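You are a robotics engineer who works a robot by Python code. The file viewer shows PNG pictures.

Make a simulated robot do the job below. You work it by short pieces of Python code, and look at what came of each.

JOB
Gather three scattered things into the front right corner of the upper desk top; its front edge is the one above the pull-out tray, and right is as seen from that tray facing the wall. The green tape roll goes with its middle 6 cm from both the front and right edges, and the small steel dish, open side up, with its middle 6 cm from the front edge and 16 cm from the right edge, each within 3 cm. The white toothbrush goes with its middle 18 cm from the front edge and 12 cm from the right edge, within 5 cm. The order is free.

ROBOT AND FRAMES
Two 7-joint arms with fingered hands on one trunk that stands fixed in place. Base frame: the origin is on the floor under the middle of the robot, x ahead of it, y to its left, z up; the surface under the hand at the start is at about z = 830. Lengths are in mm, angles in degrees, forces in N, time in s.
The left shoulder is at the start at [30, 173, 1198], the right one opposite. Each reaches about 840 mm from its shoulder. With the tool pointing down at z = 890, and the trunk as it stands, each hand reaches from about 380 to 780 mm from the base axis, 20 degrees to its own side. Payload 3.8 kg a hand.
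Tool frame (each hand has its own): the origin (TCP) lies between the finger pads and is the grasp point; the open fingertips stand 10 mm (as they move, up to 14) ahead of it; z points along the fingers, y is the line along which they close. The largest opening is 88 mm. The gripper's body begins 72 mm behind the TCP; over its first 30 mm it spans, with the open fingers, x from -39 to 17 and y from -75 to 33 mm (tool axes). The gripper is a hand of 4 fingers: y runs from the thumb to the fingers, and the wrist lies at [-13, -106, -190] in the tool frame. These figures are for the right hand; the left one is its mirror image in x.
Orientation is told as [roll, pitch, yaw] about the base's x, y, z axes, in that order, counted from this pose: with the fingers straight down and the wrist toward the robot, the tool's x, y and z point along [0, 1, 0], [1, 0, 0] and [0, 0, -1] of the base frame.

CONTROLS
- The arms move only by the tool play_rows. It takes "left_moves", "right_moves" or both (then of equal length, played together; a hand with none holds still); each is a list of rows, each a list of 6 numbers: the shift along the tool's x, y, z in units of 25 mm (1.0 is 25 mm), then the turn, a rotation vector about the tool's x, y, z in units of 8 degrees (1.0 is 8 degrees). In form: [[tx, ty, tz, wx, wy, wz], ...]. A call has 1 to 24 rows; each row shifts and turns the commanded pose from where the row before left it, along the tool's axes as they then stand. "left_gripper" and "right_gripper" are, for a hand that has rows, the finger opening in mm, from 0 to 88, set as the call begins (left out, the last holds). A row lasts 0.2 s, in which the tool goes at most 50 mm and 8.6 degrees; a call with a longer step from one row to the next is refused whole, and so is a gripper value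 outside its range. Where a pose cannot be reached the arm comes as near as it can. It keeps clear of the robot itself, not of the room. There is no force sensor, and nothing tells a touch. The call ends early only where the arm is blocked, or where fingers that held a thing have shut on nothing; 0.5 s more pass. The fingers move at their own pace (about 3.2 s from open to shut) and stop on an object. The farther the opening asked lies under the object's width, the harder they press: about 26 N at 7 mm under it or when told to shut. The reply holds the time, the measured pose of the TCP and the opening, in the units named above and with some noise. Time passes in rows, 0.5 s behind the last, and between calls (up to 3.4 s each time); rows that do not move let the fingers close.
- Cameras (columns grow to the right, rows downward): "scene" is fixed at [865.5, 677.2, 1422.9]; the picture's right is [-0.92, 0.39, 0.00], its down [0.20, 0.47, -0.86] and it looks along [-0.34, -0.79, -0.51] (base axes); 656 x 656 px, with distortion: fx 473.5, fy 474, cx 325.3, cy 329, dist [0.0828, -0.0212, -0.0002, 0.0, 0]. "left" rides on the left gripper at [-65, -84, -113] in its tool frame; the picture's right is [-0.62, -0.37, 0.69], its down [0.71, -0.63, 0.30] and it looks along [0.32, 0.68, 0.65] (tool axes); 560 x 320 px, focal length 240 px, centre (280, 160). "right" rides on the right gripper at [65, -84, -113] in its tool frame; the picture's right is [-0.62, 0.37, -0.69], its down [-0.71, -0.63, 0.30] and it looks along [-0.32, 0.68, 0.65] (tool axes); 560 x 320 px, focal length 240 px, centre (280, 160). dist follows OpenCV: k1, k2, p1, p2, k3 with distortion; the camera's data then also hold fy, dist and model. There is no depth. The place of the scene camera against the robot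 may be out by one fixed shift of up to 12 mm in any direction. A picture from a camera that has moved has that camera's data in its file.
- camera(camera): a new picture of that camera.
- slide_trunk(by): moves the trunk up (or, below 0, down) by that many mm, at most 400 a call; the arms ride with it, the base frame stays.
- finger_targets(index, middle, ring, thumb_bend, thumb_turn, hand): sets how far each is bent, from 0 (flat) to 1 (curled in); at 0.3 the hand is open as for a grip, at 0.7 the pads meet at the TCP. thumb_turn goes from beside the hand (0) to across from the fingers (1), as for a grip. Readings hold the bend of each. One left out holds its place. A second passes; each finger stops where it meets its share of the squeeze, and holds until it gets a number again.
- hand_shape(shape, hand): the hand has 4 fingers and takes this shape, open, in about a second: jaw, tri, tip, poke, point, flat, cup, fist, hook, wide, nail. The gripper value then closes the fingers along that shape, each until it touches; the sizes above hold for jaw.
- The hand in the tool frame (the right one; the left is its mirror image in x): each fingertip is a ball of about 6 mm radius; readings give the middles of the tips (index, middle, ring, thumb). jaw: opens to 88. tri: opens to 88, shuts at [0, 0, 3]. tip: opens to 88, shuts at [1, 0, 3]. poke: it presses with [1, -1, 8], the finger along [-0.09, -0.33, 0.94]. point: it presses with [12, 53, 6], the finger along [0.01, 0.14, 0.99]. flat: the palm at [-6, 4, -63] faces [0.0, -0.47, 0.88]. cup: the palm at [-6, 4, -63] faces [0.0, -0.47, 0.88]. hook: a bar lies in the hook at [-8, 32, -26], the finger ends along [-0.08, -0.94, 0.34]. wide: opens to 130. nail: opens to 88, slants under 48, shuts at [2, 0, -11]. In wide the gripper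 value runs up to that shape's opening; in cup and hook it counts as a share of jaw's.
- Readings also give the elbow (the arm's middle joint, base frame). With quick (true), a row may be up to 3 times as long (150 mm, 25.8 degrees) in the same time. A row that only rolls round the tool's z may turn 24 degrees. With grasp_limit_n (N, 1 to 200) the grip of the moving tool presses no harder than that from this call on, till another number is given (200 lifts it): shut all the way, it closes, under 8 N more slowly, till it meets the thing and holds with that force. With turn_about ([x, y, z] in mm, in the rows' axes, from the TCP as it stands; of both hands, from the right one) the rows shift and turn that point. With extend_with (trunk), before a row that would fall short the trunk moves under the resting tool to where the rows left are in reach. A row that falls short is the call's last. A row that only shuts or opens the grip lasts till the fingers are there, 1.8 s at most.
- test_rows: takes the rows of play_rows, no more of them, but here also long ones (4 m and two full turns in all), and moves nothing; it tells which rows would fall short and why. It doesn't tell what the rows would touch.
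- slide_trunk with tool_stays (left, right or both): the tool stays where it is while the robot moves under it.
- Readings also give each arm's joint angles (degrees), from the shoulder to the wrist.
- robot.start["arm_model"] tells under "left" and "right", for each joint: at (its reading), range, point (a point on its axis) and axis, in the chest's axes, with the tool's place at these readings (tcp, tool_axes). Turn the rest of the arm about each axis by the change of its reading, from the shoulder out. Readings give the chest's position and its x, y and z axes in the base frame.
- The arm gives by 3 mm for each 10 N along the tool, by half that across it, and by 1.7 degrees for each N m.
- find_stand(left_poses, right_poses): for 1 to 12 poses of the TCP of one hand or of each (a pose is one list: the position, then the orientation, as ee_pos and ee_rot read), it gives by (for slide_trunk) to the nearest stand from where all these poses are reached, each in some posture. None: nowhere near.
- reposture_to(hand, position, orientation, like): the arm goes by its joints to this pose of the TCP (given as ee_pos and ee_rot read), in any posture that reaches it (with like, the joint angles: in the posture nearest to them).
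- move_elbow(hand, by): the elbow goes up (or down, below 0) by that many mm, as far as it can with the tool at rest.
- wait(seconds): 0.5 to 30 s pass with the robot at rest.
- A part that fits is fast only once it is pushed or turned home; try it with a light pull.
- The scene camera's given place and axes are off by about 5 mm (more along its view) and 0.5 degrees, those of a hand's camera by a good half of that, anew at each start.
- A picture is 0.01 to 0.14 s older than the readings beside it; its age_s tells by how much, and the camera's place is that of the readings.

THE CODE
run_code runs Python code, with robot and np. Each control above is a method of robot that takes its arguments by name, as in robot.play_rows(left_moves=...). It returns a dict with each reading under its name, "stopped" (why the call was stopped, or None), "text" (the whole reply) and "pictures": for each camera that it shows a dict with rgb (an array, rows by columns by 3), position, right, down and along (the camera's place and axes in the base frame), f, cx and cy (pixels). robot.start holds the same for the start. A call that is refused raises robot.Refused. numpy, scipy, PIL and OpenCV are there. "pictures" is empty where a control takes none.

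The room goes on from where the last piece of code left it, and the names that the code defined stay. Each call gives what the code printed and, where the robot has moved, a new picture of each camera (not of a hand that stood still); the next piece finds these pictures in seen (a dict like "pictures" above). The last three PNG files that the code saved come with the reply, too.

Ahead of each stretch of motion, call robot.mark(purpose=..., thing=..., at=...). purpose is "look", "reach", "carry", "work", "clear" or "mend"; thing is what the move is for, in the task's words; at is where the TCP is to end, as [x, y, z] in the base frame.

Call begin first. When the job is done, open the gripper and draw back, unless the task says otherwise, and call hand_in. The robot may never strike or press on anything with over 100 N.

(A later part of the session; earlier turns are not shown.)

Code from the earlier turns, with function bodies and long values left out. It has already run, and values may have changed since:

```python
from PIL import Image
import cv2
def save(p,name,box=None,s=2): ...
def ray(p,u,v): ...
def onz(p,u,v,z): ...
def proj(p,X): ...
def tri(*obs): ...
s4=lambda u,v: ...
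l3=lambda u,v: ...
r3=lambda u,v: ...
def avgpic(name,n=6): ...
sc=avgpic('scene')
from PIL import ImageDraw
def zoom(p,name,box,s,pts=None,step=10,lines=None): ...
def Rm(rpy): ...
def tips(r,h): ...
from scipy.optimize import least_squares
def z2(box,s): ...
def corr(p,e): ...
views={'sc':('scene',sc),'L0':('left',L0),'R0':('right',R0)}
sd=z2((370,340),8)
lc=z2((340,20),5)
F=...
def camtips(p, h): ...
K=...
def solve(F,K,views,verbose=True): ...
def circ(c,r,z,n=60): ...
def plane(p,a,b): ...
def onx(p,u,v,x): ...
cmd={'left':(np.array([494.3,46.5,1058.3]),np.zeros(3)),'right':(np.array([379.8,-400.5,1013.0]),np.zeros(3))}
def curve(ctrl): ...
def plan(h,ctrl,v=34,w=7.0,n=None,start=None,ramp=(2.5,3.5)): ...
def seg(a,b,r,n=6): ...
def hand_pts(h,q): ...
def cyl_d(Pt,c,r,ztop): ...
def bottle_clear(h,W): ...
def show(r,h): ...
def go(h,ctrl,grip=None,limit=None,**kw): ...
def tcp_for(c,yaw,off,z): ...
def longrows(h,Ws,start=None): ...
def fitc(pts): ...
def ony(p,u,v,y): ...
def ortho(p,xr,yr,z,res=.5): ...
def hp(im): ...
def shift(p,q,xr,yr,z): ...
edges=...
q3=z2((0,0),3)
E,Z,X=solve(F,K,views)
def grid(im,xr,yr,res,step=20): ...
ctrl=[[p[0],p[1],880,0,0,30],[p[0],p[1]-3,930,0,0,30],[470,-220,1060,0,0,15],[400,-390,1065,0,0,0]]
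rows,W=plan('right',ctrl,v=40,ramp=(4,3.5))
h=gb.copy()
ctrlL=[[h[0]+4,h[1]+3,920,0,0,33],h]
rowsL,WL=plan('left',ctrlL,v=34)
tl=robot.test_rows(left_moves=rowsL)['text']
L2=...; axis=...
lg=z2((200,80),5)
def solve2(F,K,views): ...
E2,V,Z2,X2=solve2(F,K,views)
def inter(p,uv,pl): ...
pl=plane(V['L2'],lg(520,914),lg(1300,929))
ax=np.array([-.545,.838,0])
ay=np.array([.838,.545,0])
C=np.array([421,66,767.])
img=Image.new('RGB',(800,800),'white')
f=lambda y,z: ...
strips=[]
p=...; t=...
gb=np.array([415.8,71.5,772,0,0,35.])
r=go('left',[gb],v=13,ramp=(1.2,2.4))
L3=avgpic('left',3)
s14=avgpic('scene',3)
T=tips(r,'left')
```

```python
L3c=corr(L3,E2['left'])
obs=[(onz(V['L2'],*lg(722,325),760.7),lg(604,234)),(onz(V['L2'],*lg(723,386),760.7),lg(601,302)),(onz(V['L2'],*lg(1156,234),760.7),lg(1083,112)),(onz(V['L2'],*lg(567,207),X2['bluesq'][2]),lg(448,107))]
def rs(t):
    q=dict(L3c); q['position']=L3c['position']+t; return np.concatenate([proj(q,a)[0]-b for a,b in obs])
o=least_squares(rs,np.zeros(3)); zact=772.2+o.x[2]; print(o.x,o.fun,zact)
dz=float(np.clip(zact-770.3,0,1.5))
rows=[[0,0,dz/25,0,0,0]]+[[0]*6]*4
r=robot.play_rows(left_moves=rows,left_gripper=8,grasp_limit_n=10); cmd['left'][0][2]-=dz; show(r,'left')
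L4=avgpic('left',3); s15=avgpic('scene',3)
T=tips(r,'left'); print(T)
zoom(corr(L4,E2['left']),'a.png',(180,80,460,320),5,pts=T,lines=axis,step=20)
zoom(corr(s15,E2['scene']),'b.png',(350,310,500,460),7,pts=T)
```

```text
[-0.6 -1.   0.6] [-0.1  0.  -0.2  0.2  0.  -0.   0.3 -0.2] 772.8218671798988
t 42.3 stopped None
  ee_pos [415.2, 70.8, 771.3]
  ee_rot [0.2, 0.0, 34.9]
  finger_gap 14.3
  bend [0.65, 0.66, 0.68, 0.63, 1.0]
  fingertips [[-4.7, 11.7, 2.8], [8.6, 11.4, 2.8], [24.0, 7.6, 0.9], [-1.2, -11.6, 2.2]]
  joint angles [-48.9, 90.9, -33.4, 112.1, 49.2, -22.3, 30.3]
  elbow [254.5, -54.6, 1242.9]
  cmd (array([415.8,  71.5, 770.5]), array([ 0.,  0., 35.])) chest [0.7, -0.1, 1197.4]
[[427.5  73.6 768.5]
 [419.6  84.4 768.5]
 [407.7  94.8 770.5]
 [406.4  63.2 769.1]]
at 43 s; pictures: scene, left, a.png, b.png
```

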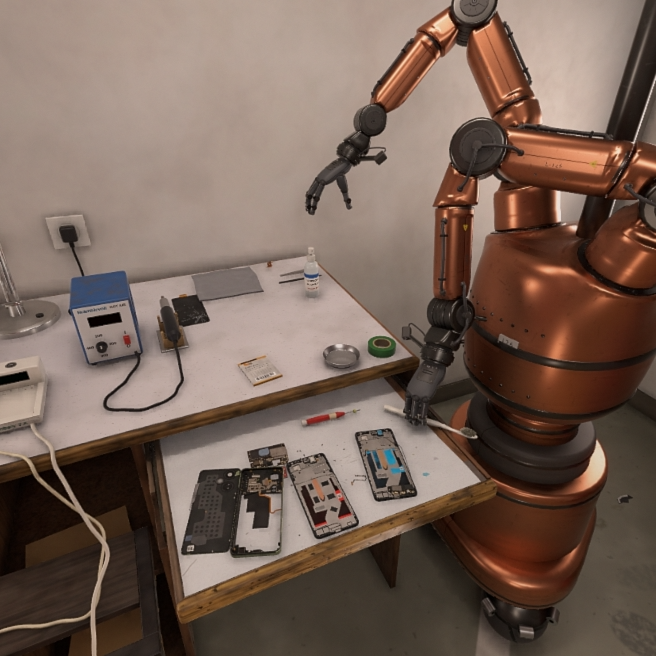

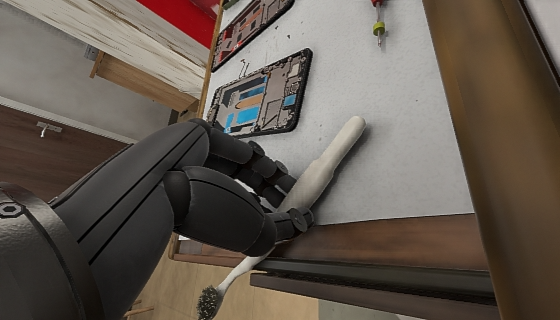

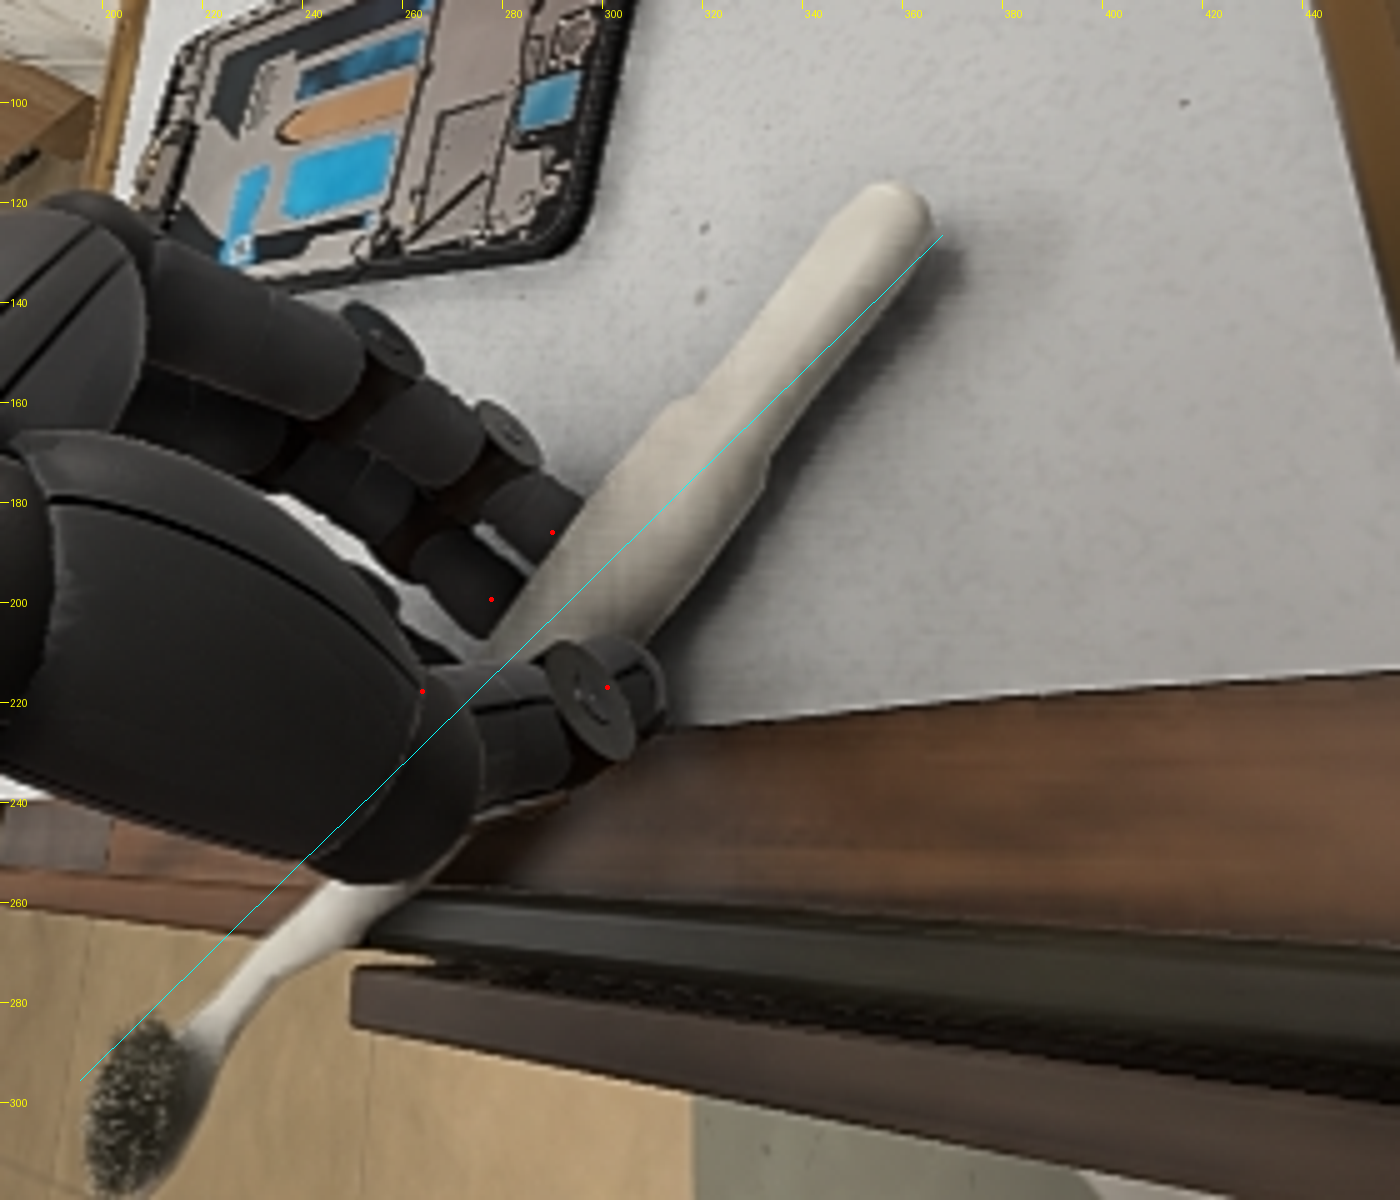

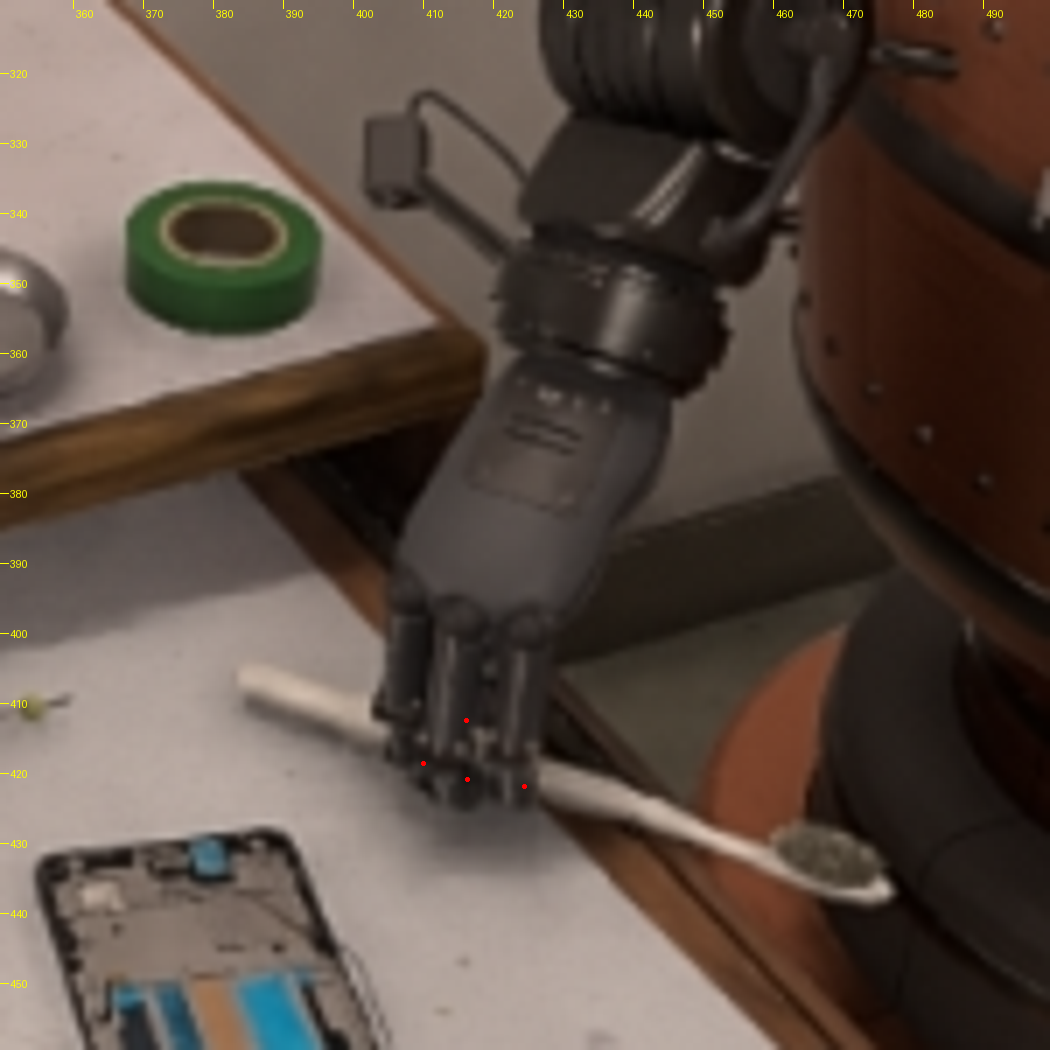

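```python
pb=tcp_for([468,-206],-70,(29,-2),841.0); h=pb.copy(); h[2]=862
ctrl=[[422,74,830,0,0,35],[445,65,925,0,0,12],[h[0]+6,h[1]+5,935,0,0,-69],h]
rows,W=plan('left',ctrl,v=31,w=7.5,ramp=(4,3.5)); print(len(rows)); print(W)
def tb_clear(q):
    Pt=q[:3]+np.linspace([-68,4,3],[126,-9,3],20)@Rm(q[3:]).T
    dd=np.hypot(np.maximum(Pt[:,1]+25,0),np.maximum(Pt[:,2]-831,0))
    return round(min(dd.min(),cyl_d(Pt,(409,-87),31,850).min(),cyl_d(Pt,(508,-87),41,847).min())-8)
print([tb_clear(q) for q in W],bottle_clear('left',W).min())
t=robot.test_rows(left_moves=rows)['text']; print(t)
if t.startswith('every') and len(rows)<=24:
    robot.mark(purpose='carry',thing='white toothbrush',at=pb[:3].round().tolist())
    r=go('left',ctrl,v=31,w=7.5,ramp=(4,3.5))
    L5=avgpic('left',3); s16=avgpic('scene',3); R12=avgpic('right',3)
    zoom(corr(L5,E2['left']),'a.png',(180,80,460,320),5,step=20)
    zoom(corr(s16,E2['scene']),'b.png',(270,240,430,390),7,pts=[[468,-206,838],[468,-206,859]])
    zoom(corr(R12,E2['right']),'c.png',(0,0,280,240),5,pts=[[468,-206,838],[468,-206,859]],step=20)
```

```text
21
[[ 416.2   71.7  774.2    0.     0.    35. ]
 [ 417.5   72.   785.4    0.     0.    34.8]
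 [ 419.9   72.4  804.1    0.     0.    34. ]
 [ 423.8   72.2  830.1    0.     0.    31.8]
 [ 429.5   70.9  859.7    0.     0.    27.3]
 [ 435.9   66.9  887.3    0.     0.    20.7]
 [ 439.7   53.3  903.2    0.     0.    13.4]
 [ 442.1   35.1  913.     0.     0.     6.1]
 [ 443.7   14.4  919.5    0.     0.    -1.2]
 [ 444.8   -7.8  924.1    0.     0.    -8.5]
 [ 445.5  -31.1  927.1    0.     0.   -15.7]
 [ 446.   -55.3  929.1    0.     0.   -23. ]
 [ 446.3  -80.1  930.2    0.     0.   -30.3]
 [ 446.4 -105.1  930.1    0.     0.   -37.6]
 [ 446.4 -130.1  928.2    0.     0.   -44.9]
 [ 446.2 -155.2  923.8    0.     0.   -52.2]
 [ 445.6 -180.4  915.     0.     0.   -59.4]
 [ 444.3 -204.   897.3    0.     0.   -66.2]
 [ 442.8 -214.5  878.8    0.     0.   -69.2]
 [ 441.8 -217.4  866.3    0.     0.   -69.9]
 [ 441.4 -217.8  862.     0.     0.   -70. ]]
[35, 35, 35, 33, 37, 53, 62, 64, 61, 63, 66, 68, 69, 70, 70, 66, 57, 50, 37, 24, 20] 108.0
every row is in reach
left fingertips at the last pose, as now bent (base frame): [[441.0, -230.0, 859.0], [454.0, -225.0, 859.0], [466.0, -217.0, 861.0], [436.0, -205.0, 860.0]]
21 rows
t 49.4 stopped None
  ee_pos [439.6, -217.4, 861.8]
  ee_rot [-0.2, -0.2, -69.6]
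  finger_gap 10.4
  bend [0.65, 0.65, 0.69, 0.65, 1.0]
  fingertips [[-5.0, 10.8, 2.5], [9.0, 11.4, 4.0], [24.3, 7.4, -0.4], [1.4, -12.2, 2.5]]
  joint angles [-23.3, 77.4, 8.5, 86.2, -36.8, -0.9, -11.0]
  elbow [324.7, 64.3, 1276.7]
  cmd (array([ 441.4, -217.8,  862. ]), array([  0.,   0., -70.])) chest [0.7, -0.1, 1197.4]
at 50 s; pictures: scene, left, a.png, b.png, c.png
```

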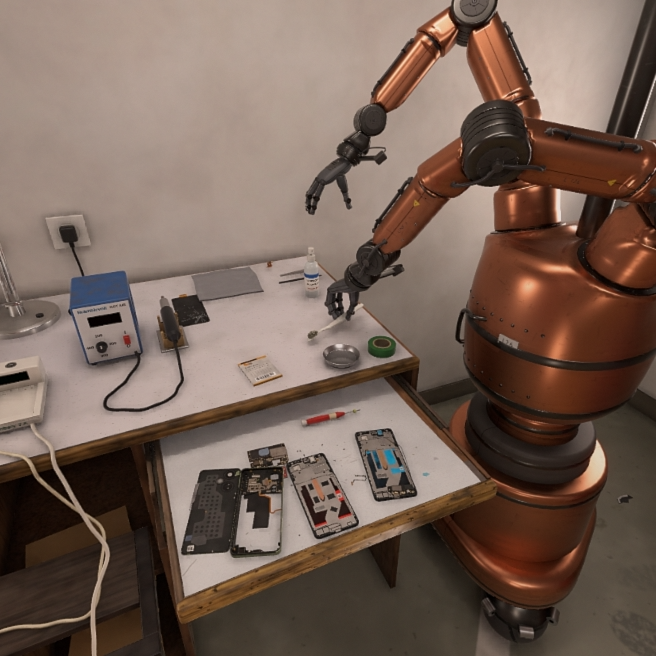

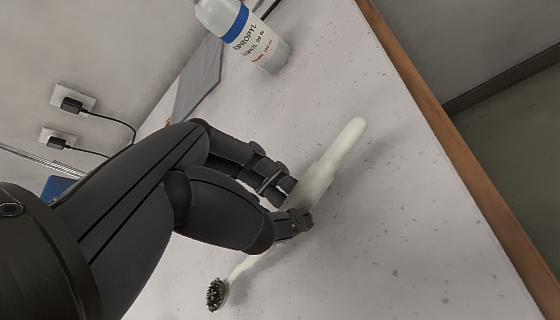

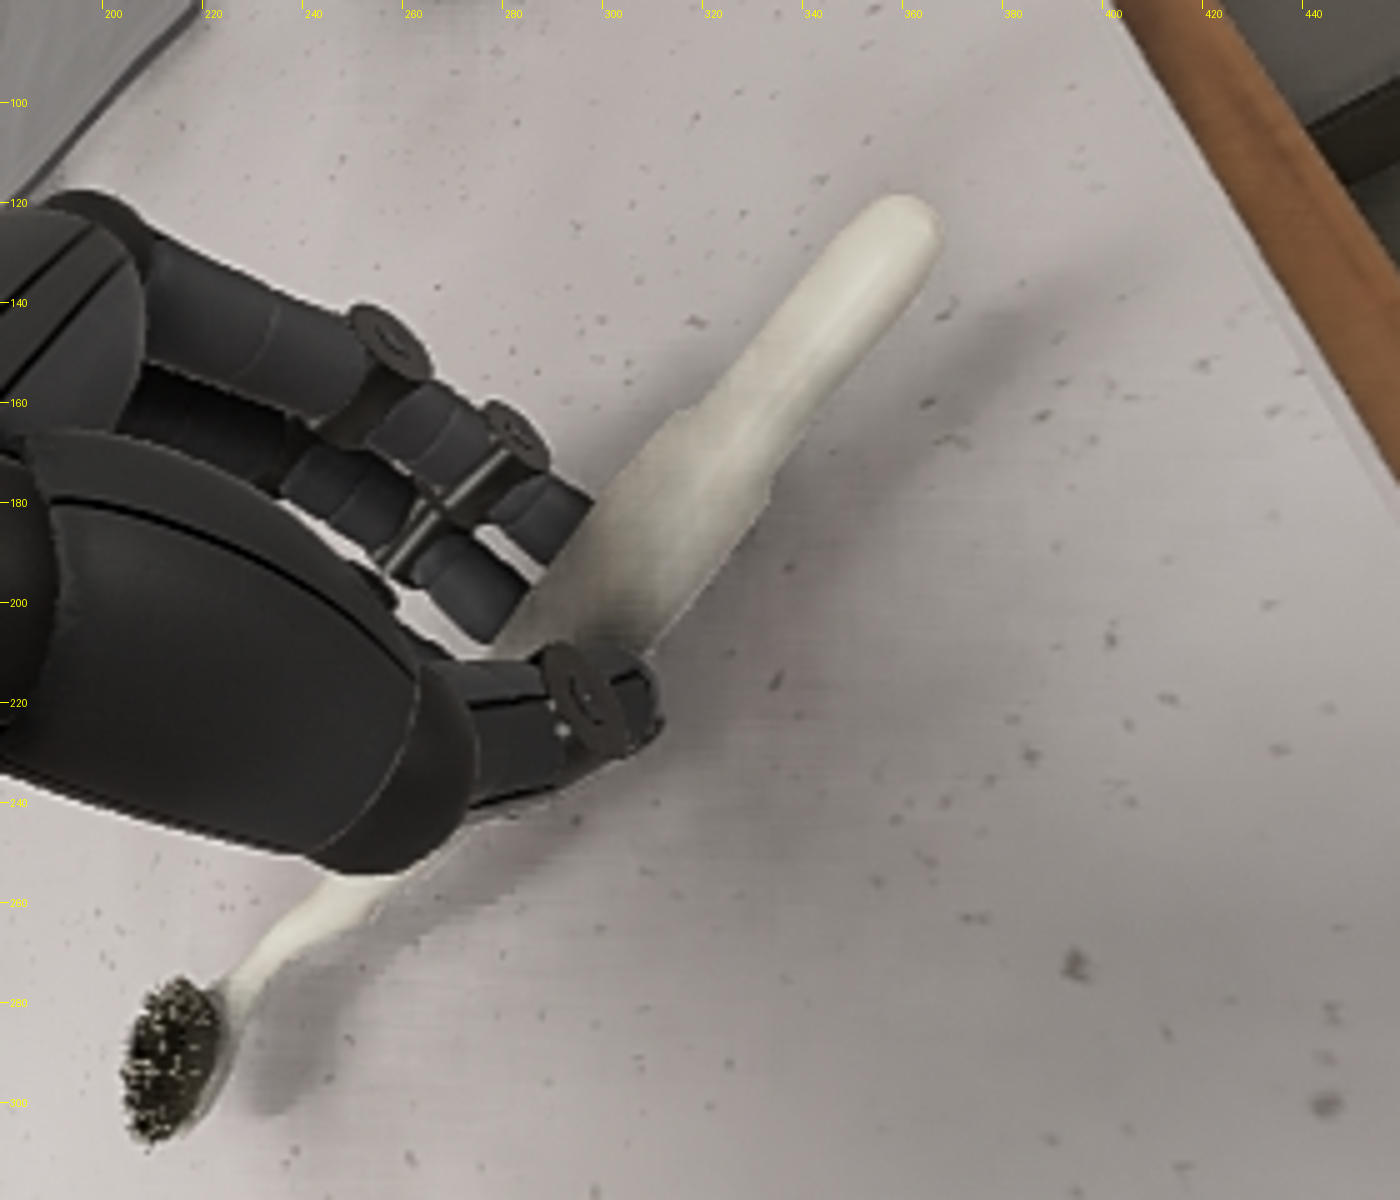

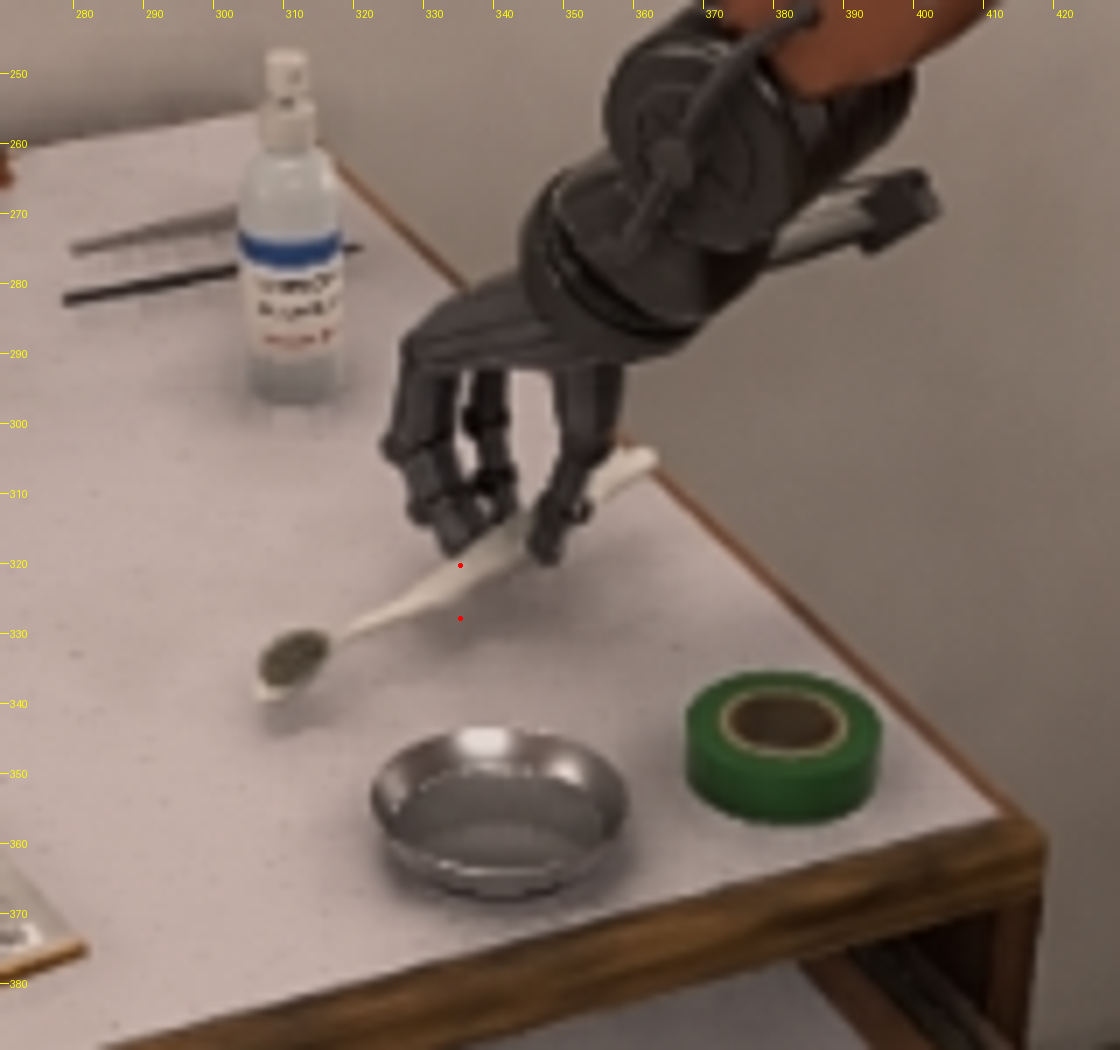

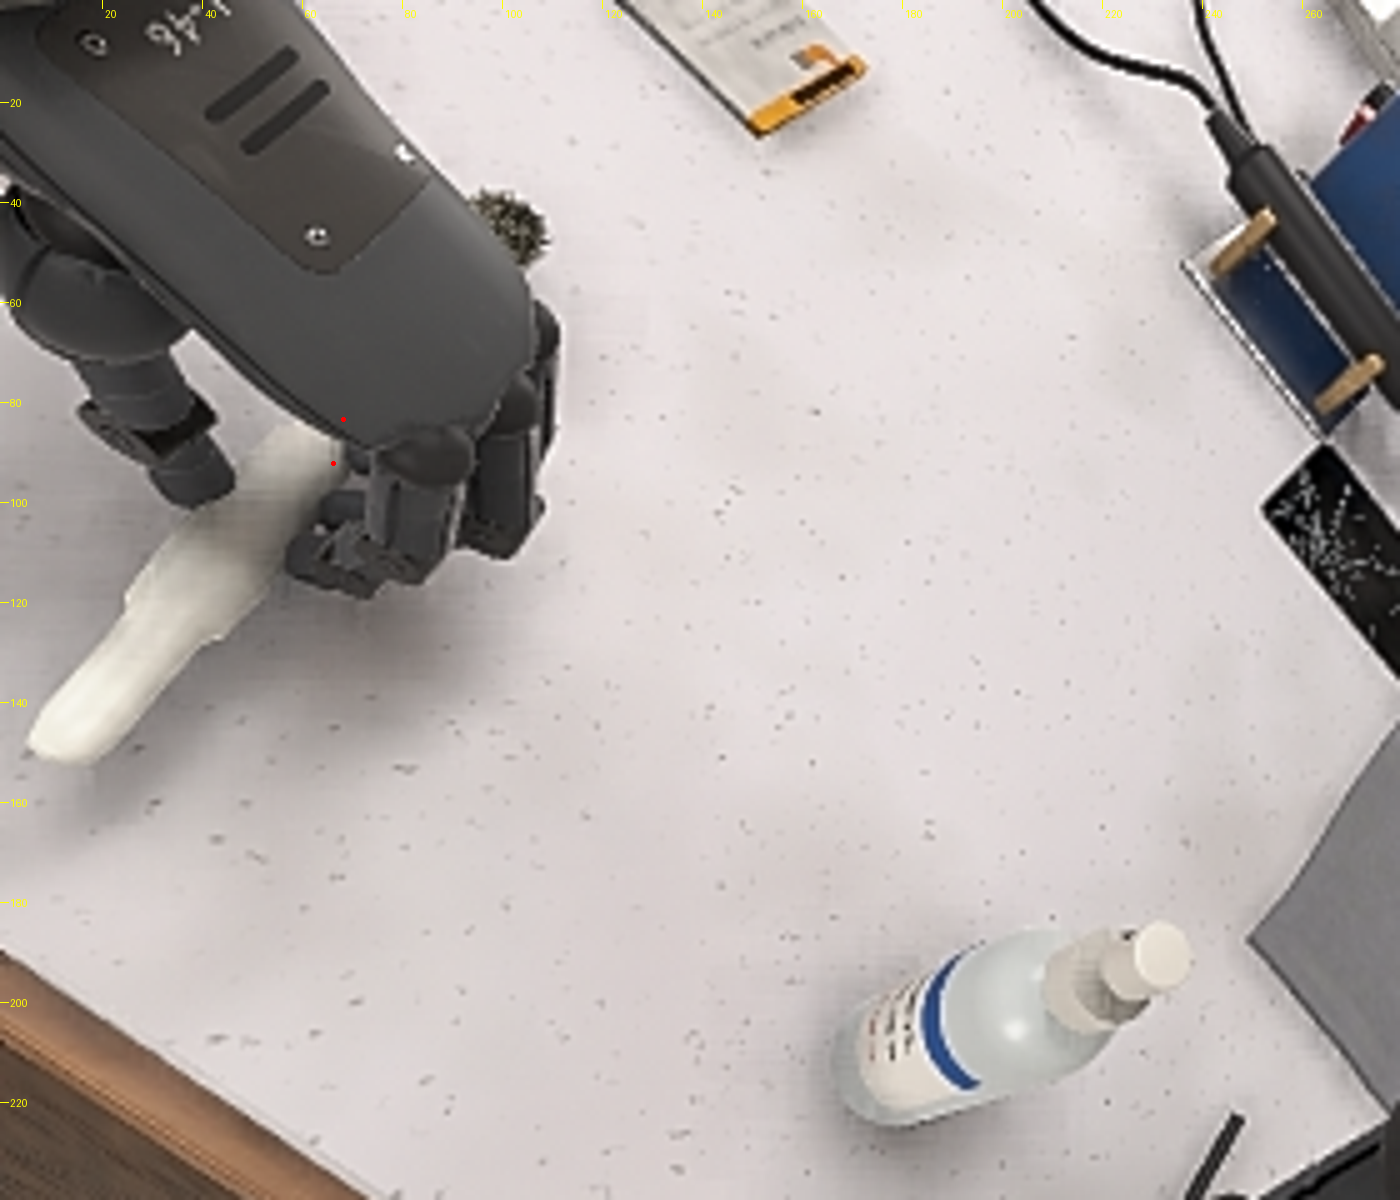

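```python
pb[0]+=1.5
r=go('left',[pb],v=8,ramp=(1.2,2.4))
robot.mark(purpose='clear',thing='white toothbrush',at=[450,-90,1020])
r=robot.play_rows(left_moves=[[0]*6],left_gripper=40); print(r['left_finger_gap'],r['left_fingertips'])
if r['left_finger_gap']>30:
    ctrl=[[pb[0],pb[1],890,0,0,-70],[pb[0],pb[1]+10,970,0,0,-68],[450,-90,1020,0,0,-50]]
    print(robot.test_rows(left_moves=plan('left',ctrl,v=36,ramp=(3,3.5))[0])['text'])
    r=go('left',ctrl,v=36,ramp=(3,3.5))
L6=avgpic('left',3); s17=avgpic('scene',6); R13=avgpic('right',3)
marks=edges+[circ((408,-86),30,849),circ((508,-86),40,846)]
zoom(corr(s17,E2['scene']),'a.png',(280,270,440,390),8,pts=[[468,-206,838]],lines=marks)
zoom(corr(R13,E2['right']),'b.png',(0,0,280,240),5,pts=[[468,-206,838]],step=20)
d=np.abs(s17['rgb'].astype(float)*sc['rgb'][300:,:300].mean()/s17['rgb'][300:,:300].mean()-sc['rgb']).max(2)
Image.fromarray(np.clip(d*4,0,255).astype(np.uint8)).resize((984,984)).save('c.png')
```

```text
5 rows
t 53.1 stopped None
  ee_pos [443.2, -218.0, 841.9]
  ee_rot [0.1, 0.0, -70.1]
  finger_gap 11.2
  bend [0.65, 0.66, 0.7, 0.64, 1.0]
  fingertips [[-5.0, 10.8, 2.5], [9.0, 10.5, 2.3], [22.6, 7.1, -0.2], [0.0, -12.3, 2.4]]
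  joint angles [-22.4, 80.5, 8.6, 83.4, -37.6, -1.0, -11.9]
  elbow [327.7, 60.4, 1260.6]
  cmd (array([ 442.9, -217.8,  841. ]), array([  0.,   0., -70.])) chest [0.7, -0.1, 1197.4]
39.2 [[-4.9, 25.7, 3.1], [8.8, 26.0, 2.7], [22.9, 26.2, -0.3], [-0.2, -26.8, 1.7]]
every row is in reach
left fingertips at the last pose, as now bent (base frame): [[463.0, -113.0, 1017.0], [474.0, -104.0, 1017.0], [485.0, -94.0, 1020.0], [433.0, -69.0, 1018.0]]
11 rows
t 57.1 stopped None
  ee_pos [452.3, -89.8, 1021.2]
  ee_rot [0.0, 0.1, -49.9]
  finger_gap 39.4
  bend [0.52, 0.52, 0.52, 0.52, 1.0]
  fingertips [[-4.9, 25.7, 3.1], [8.8, 26.0, 2.7], [22.9, 26.2, -0.3], [-0.2, -26.8, 1.7]]
  joint angles [-27.0, 43.5, -2.6, 112.6, -27.0, -0.9, -1.5]
  elbow [253.3, 137.9, 1432.4]
  cmd (array([ 450.,  -90., 1020.]), array([  0.,   0., -50.])) chest [0.8, 0.2, 1197.4]
at 58 s; pictures: scene, left, a.png, b.png, c.png
```

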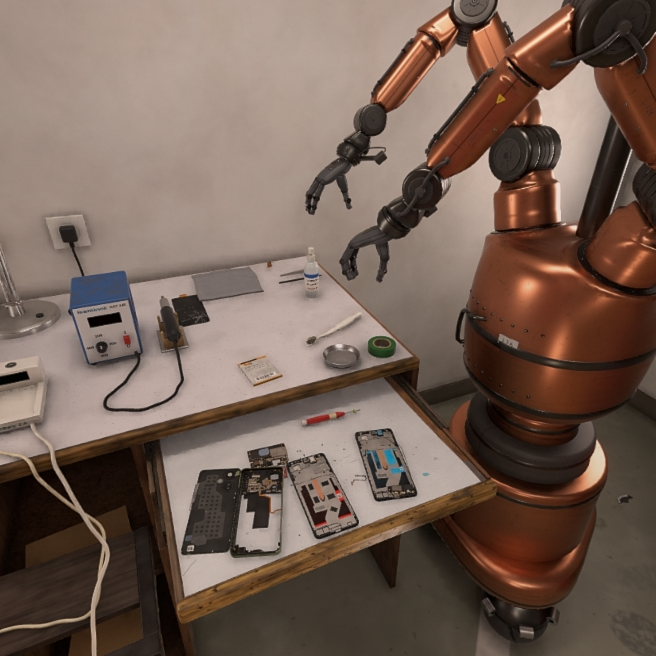

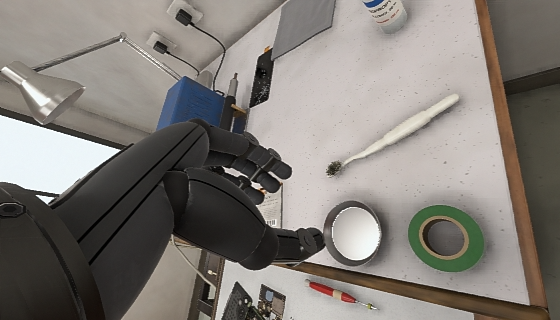

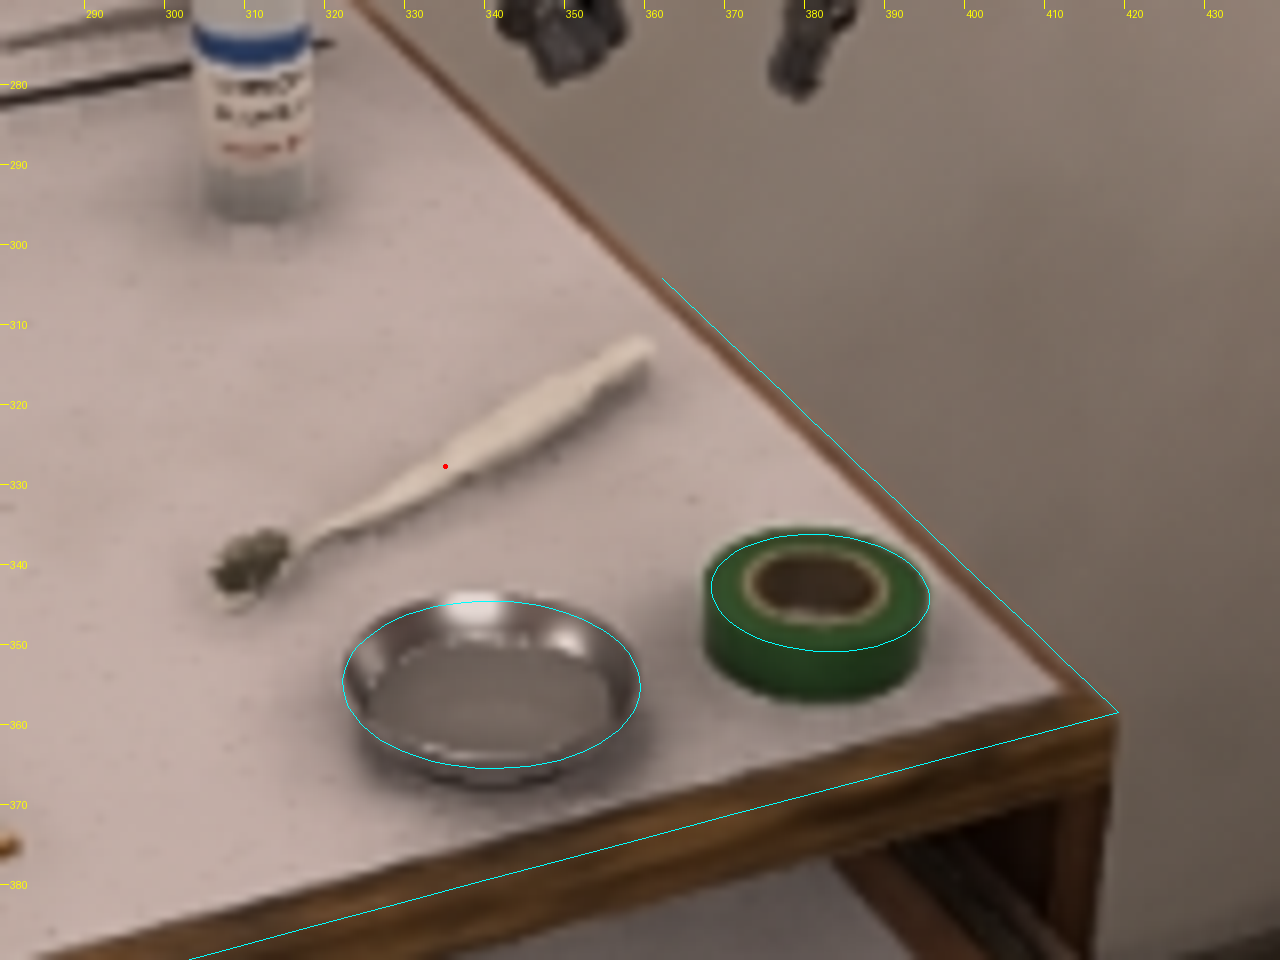

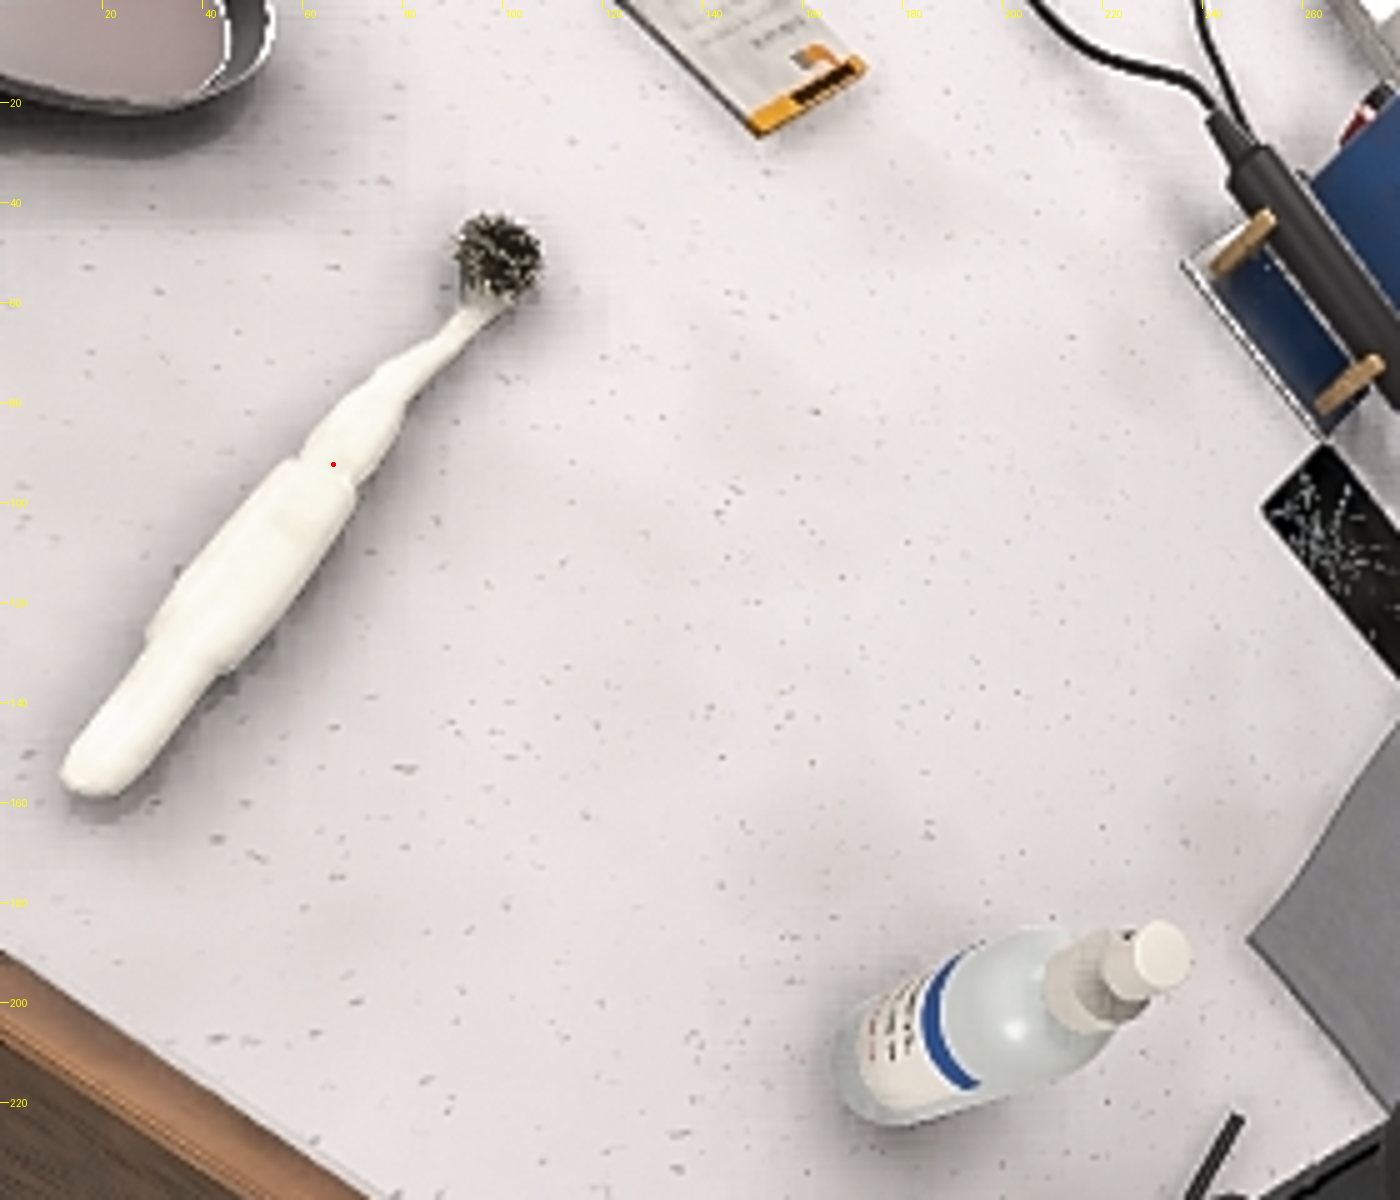

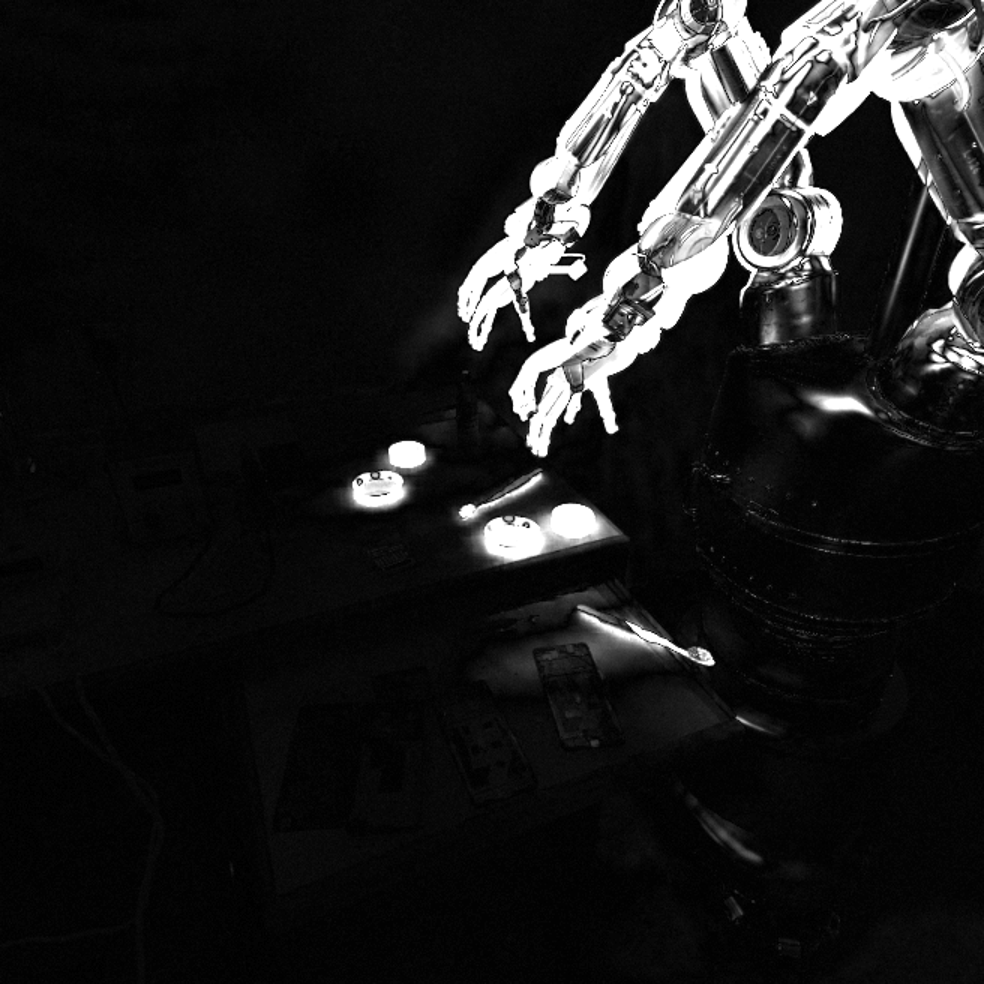

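```python
sE=corr(s17,E2['scene']); lE=corr(L6,E2['left']); sz=z2((280,270),8)
print('edges by left camera: right',onz(lE,520,160,830),'front',onz(lE,440,305,828))
res={'tape':(onz(sE,*sz(815,586),849),onz(lE,444.5,237,849)),
     'dish':(onz(sE,*sz(492,678),846),onz(lE,353,233,846)),
     'toothbrush':((onz(sE,*sz(652,343),840)+onz(sE,*sz(226,606),836))/2,(onz(lE,458,96,840)+onz(lE,329,175,838))/2)}
for n,v in res.items(): print(n,[('front %.0f right %.0f'%(-26-p[1],p[0]-348)) for p in v])
```

```text
edges by left camera: right [ 343.1 -164.8  830. ] front [417.9 -26.4 828. ]
tape ['front 63 right 60', 'front 63 right 57']
dish ['front 62 right 159', 'front 60 right 154']
toothbrush ['front 179 right 119', 'front 180 right 117']
at 58 s; pictures: none, as the robot has not moved
```

Request:
hand_in()

```text
Handed in.
```

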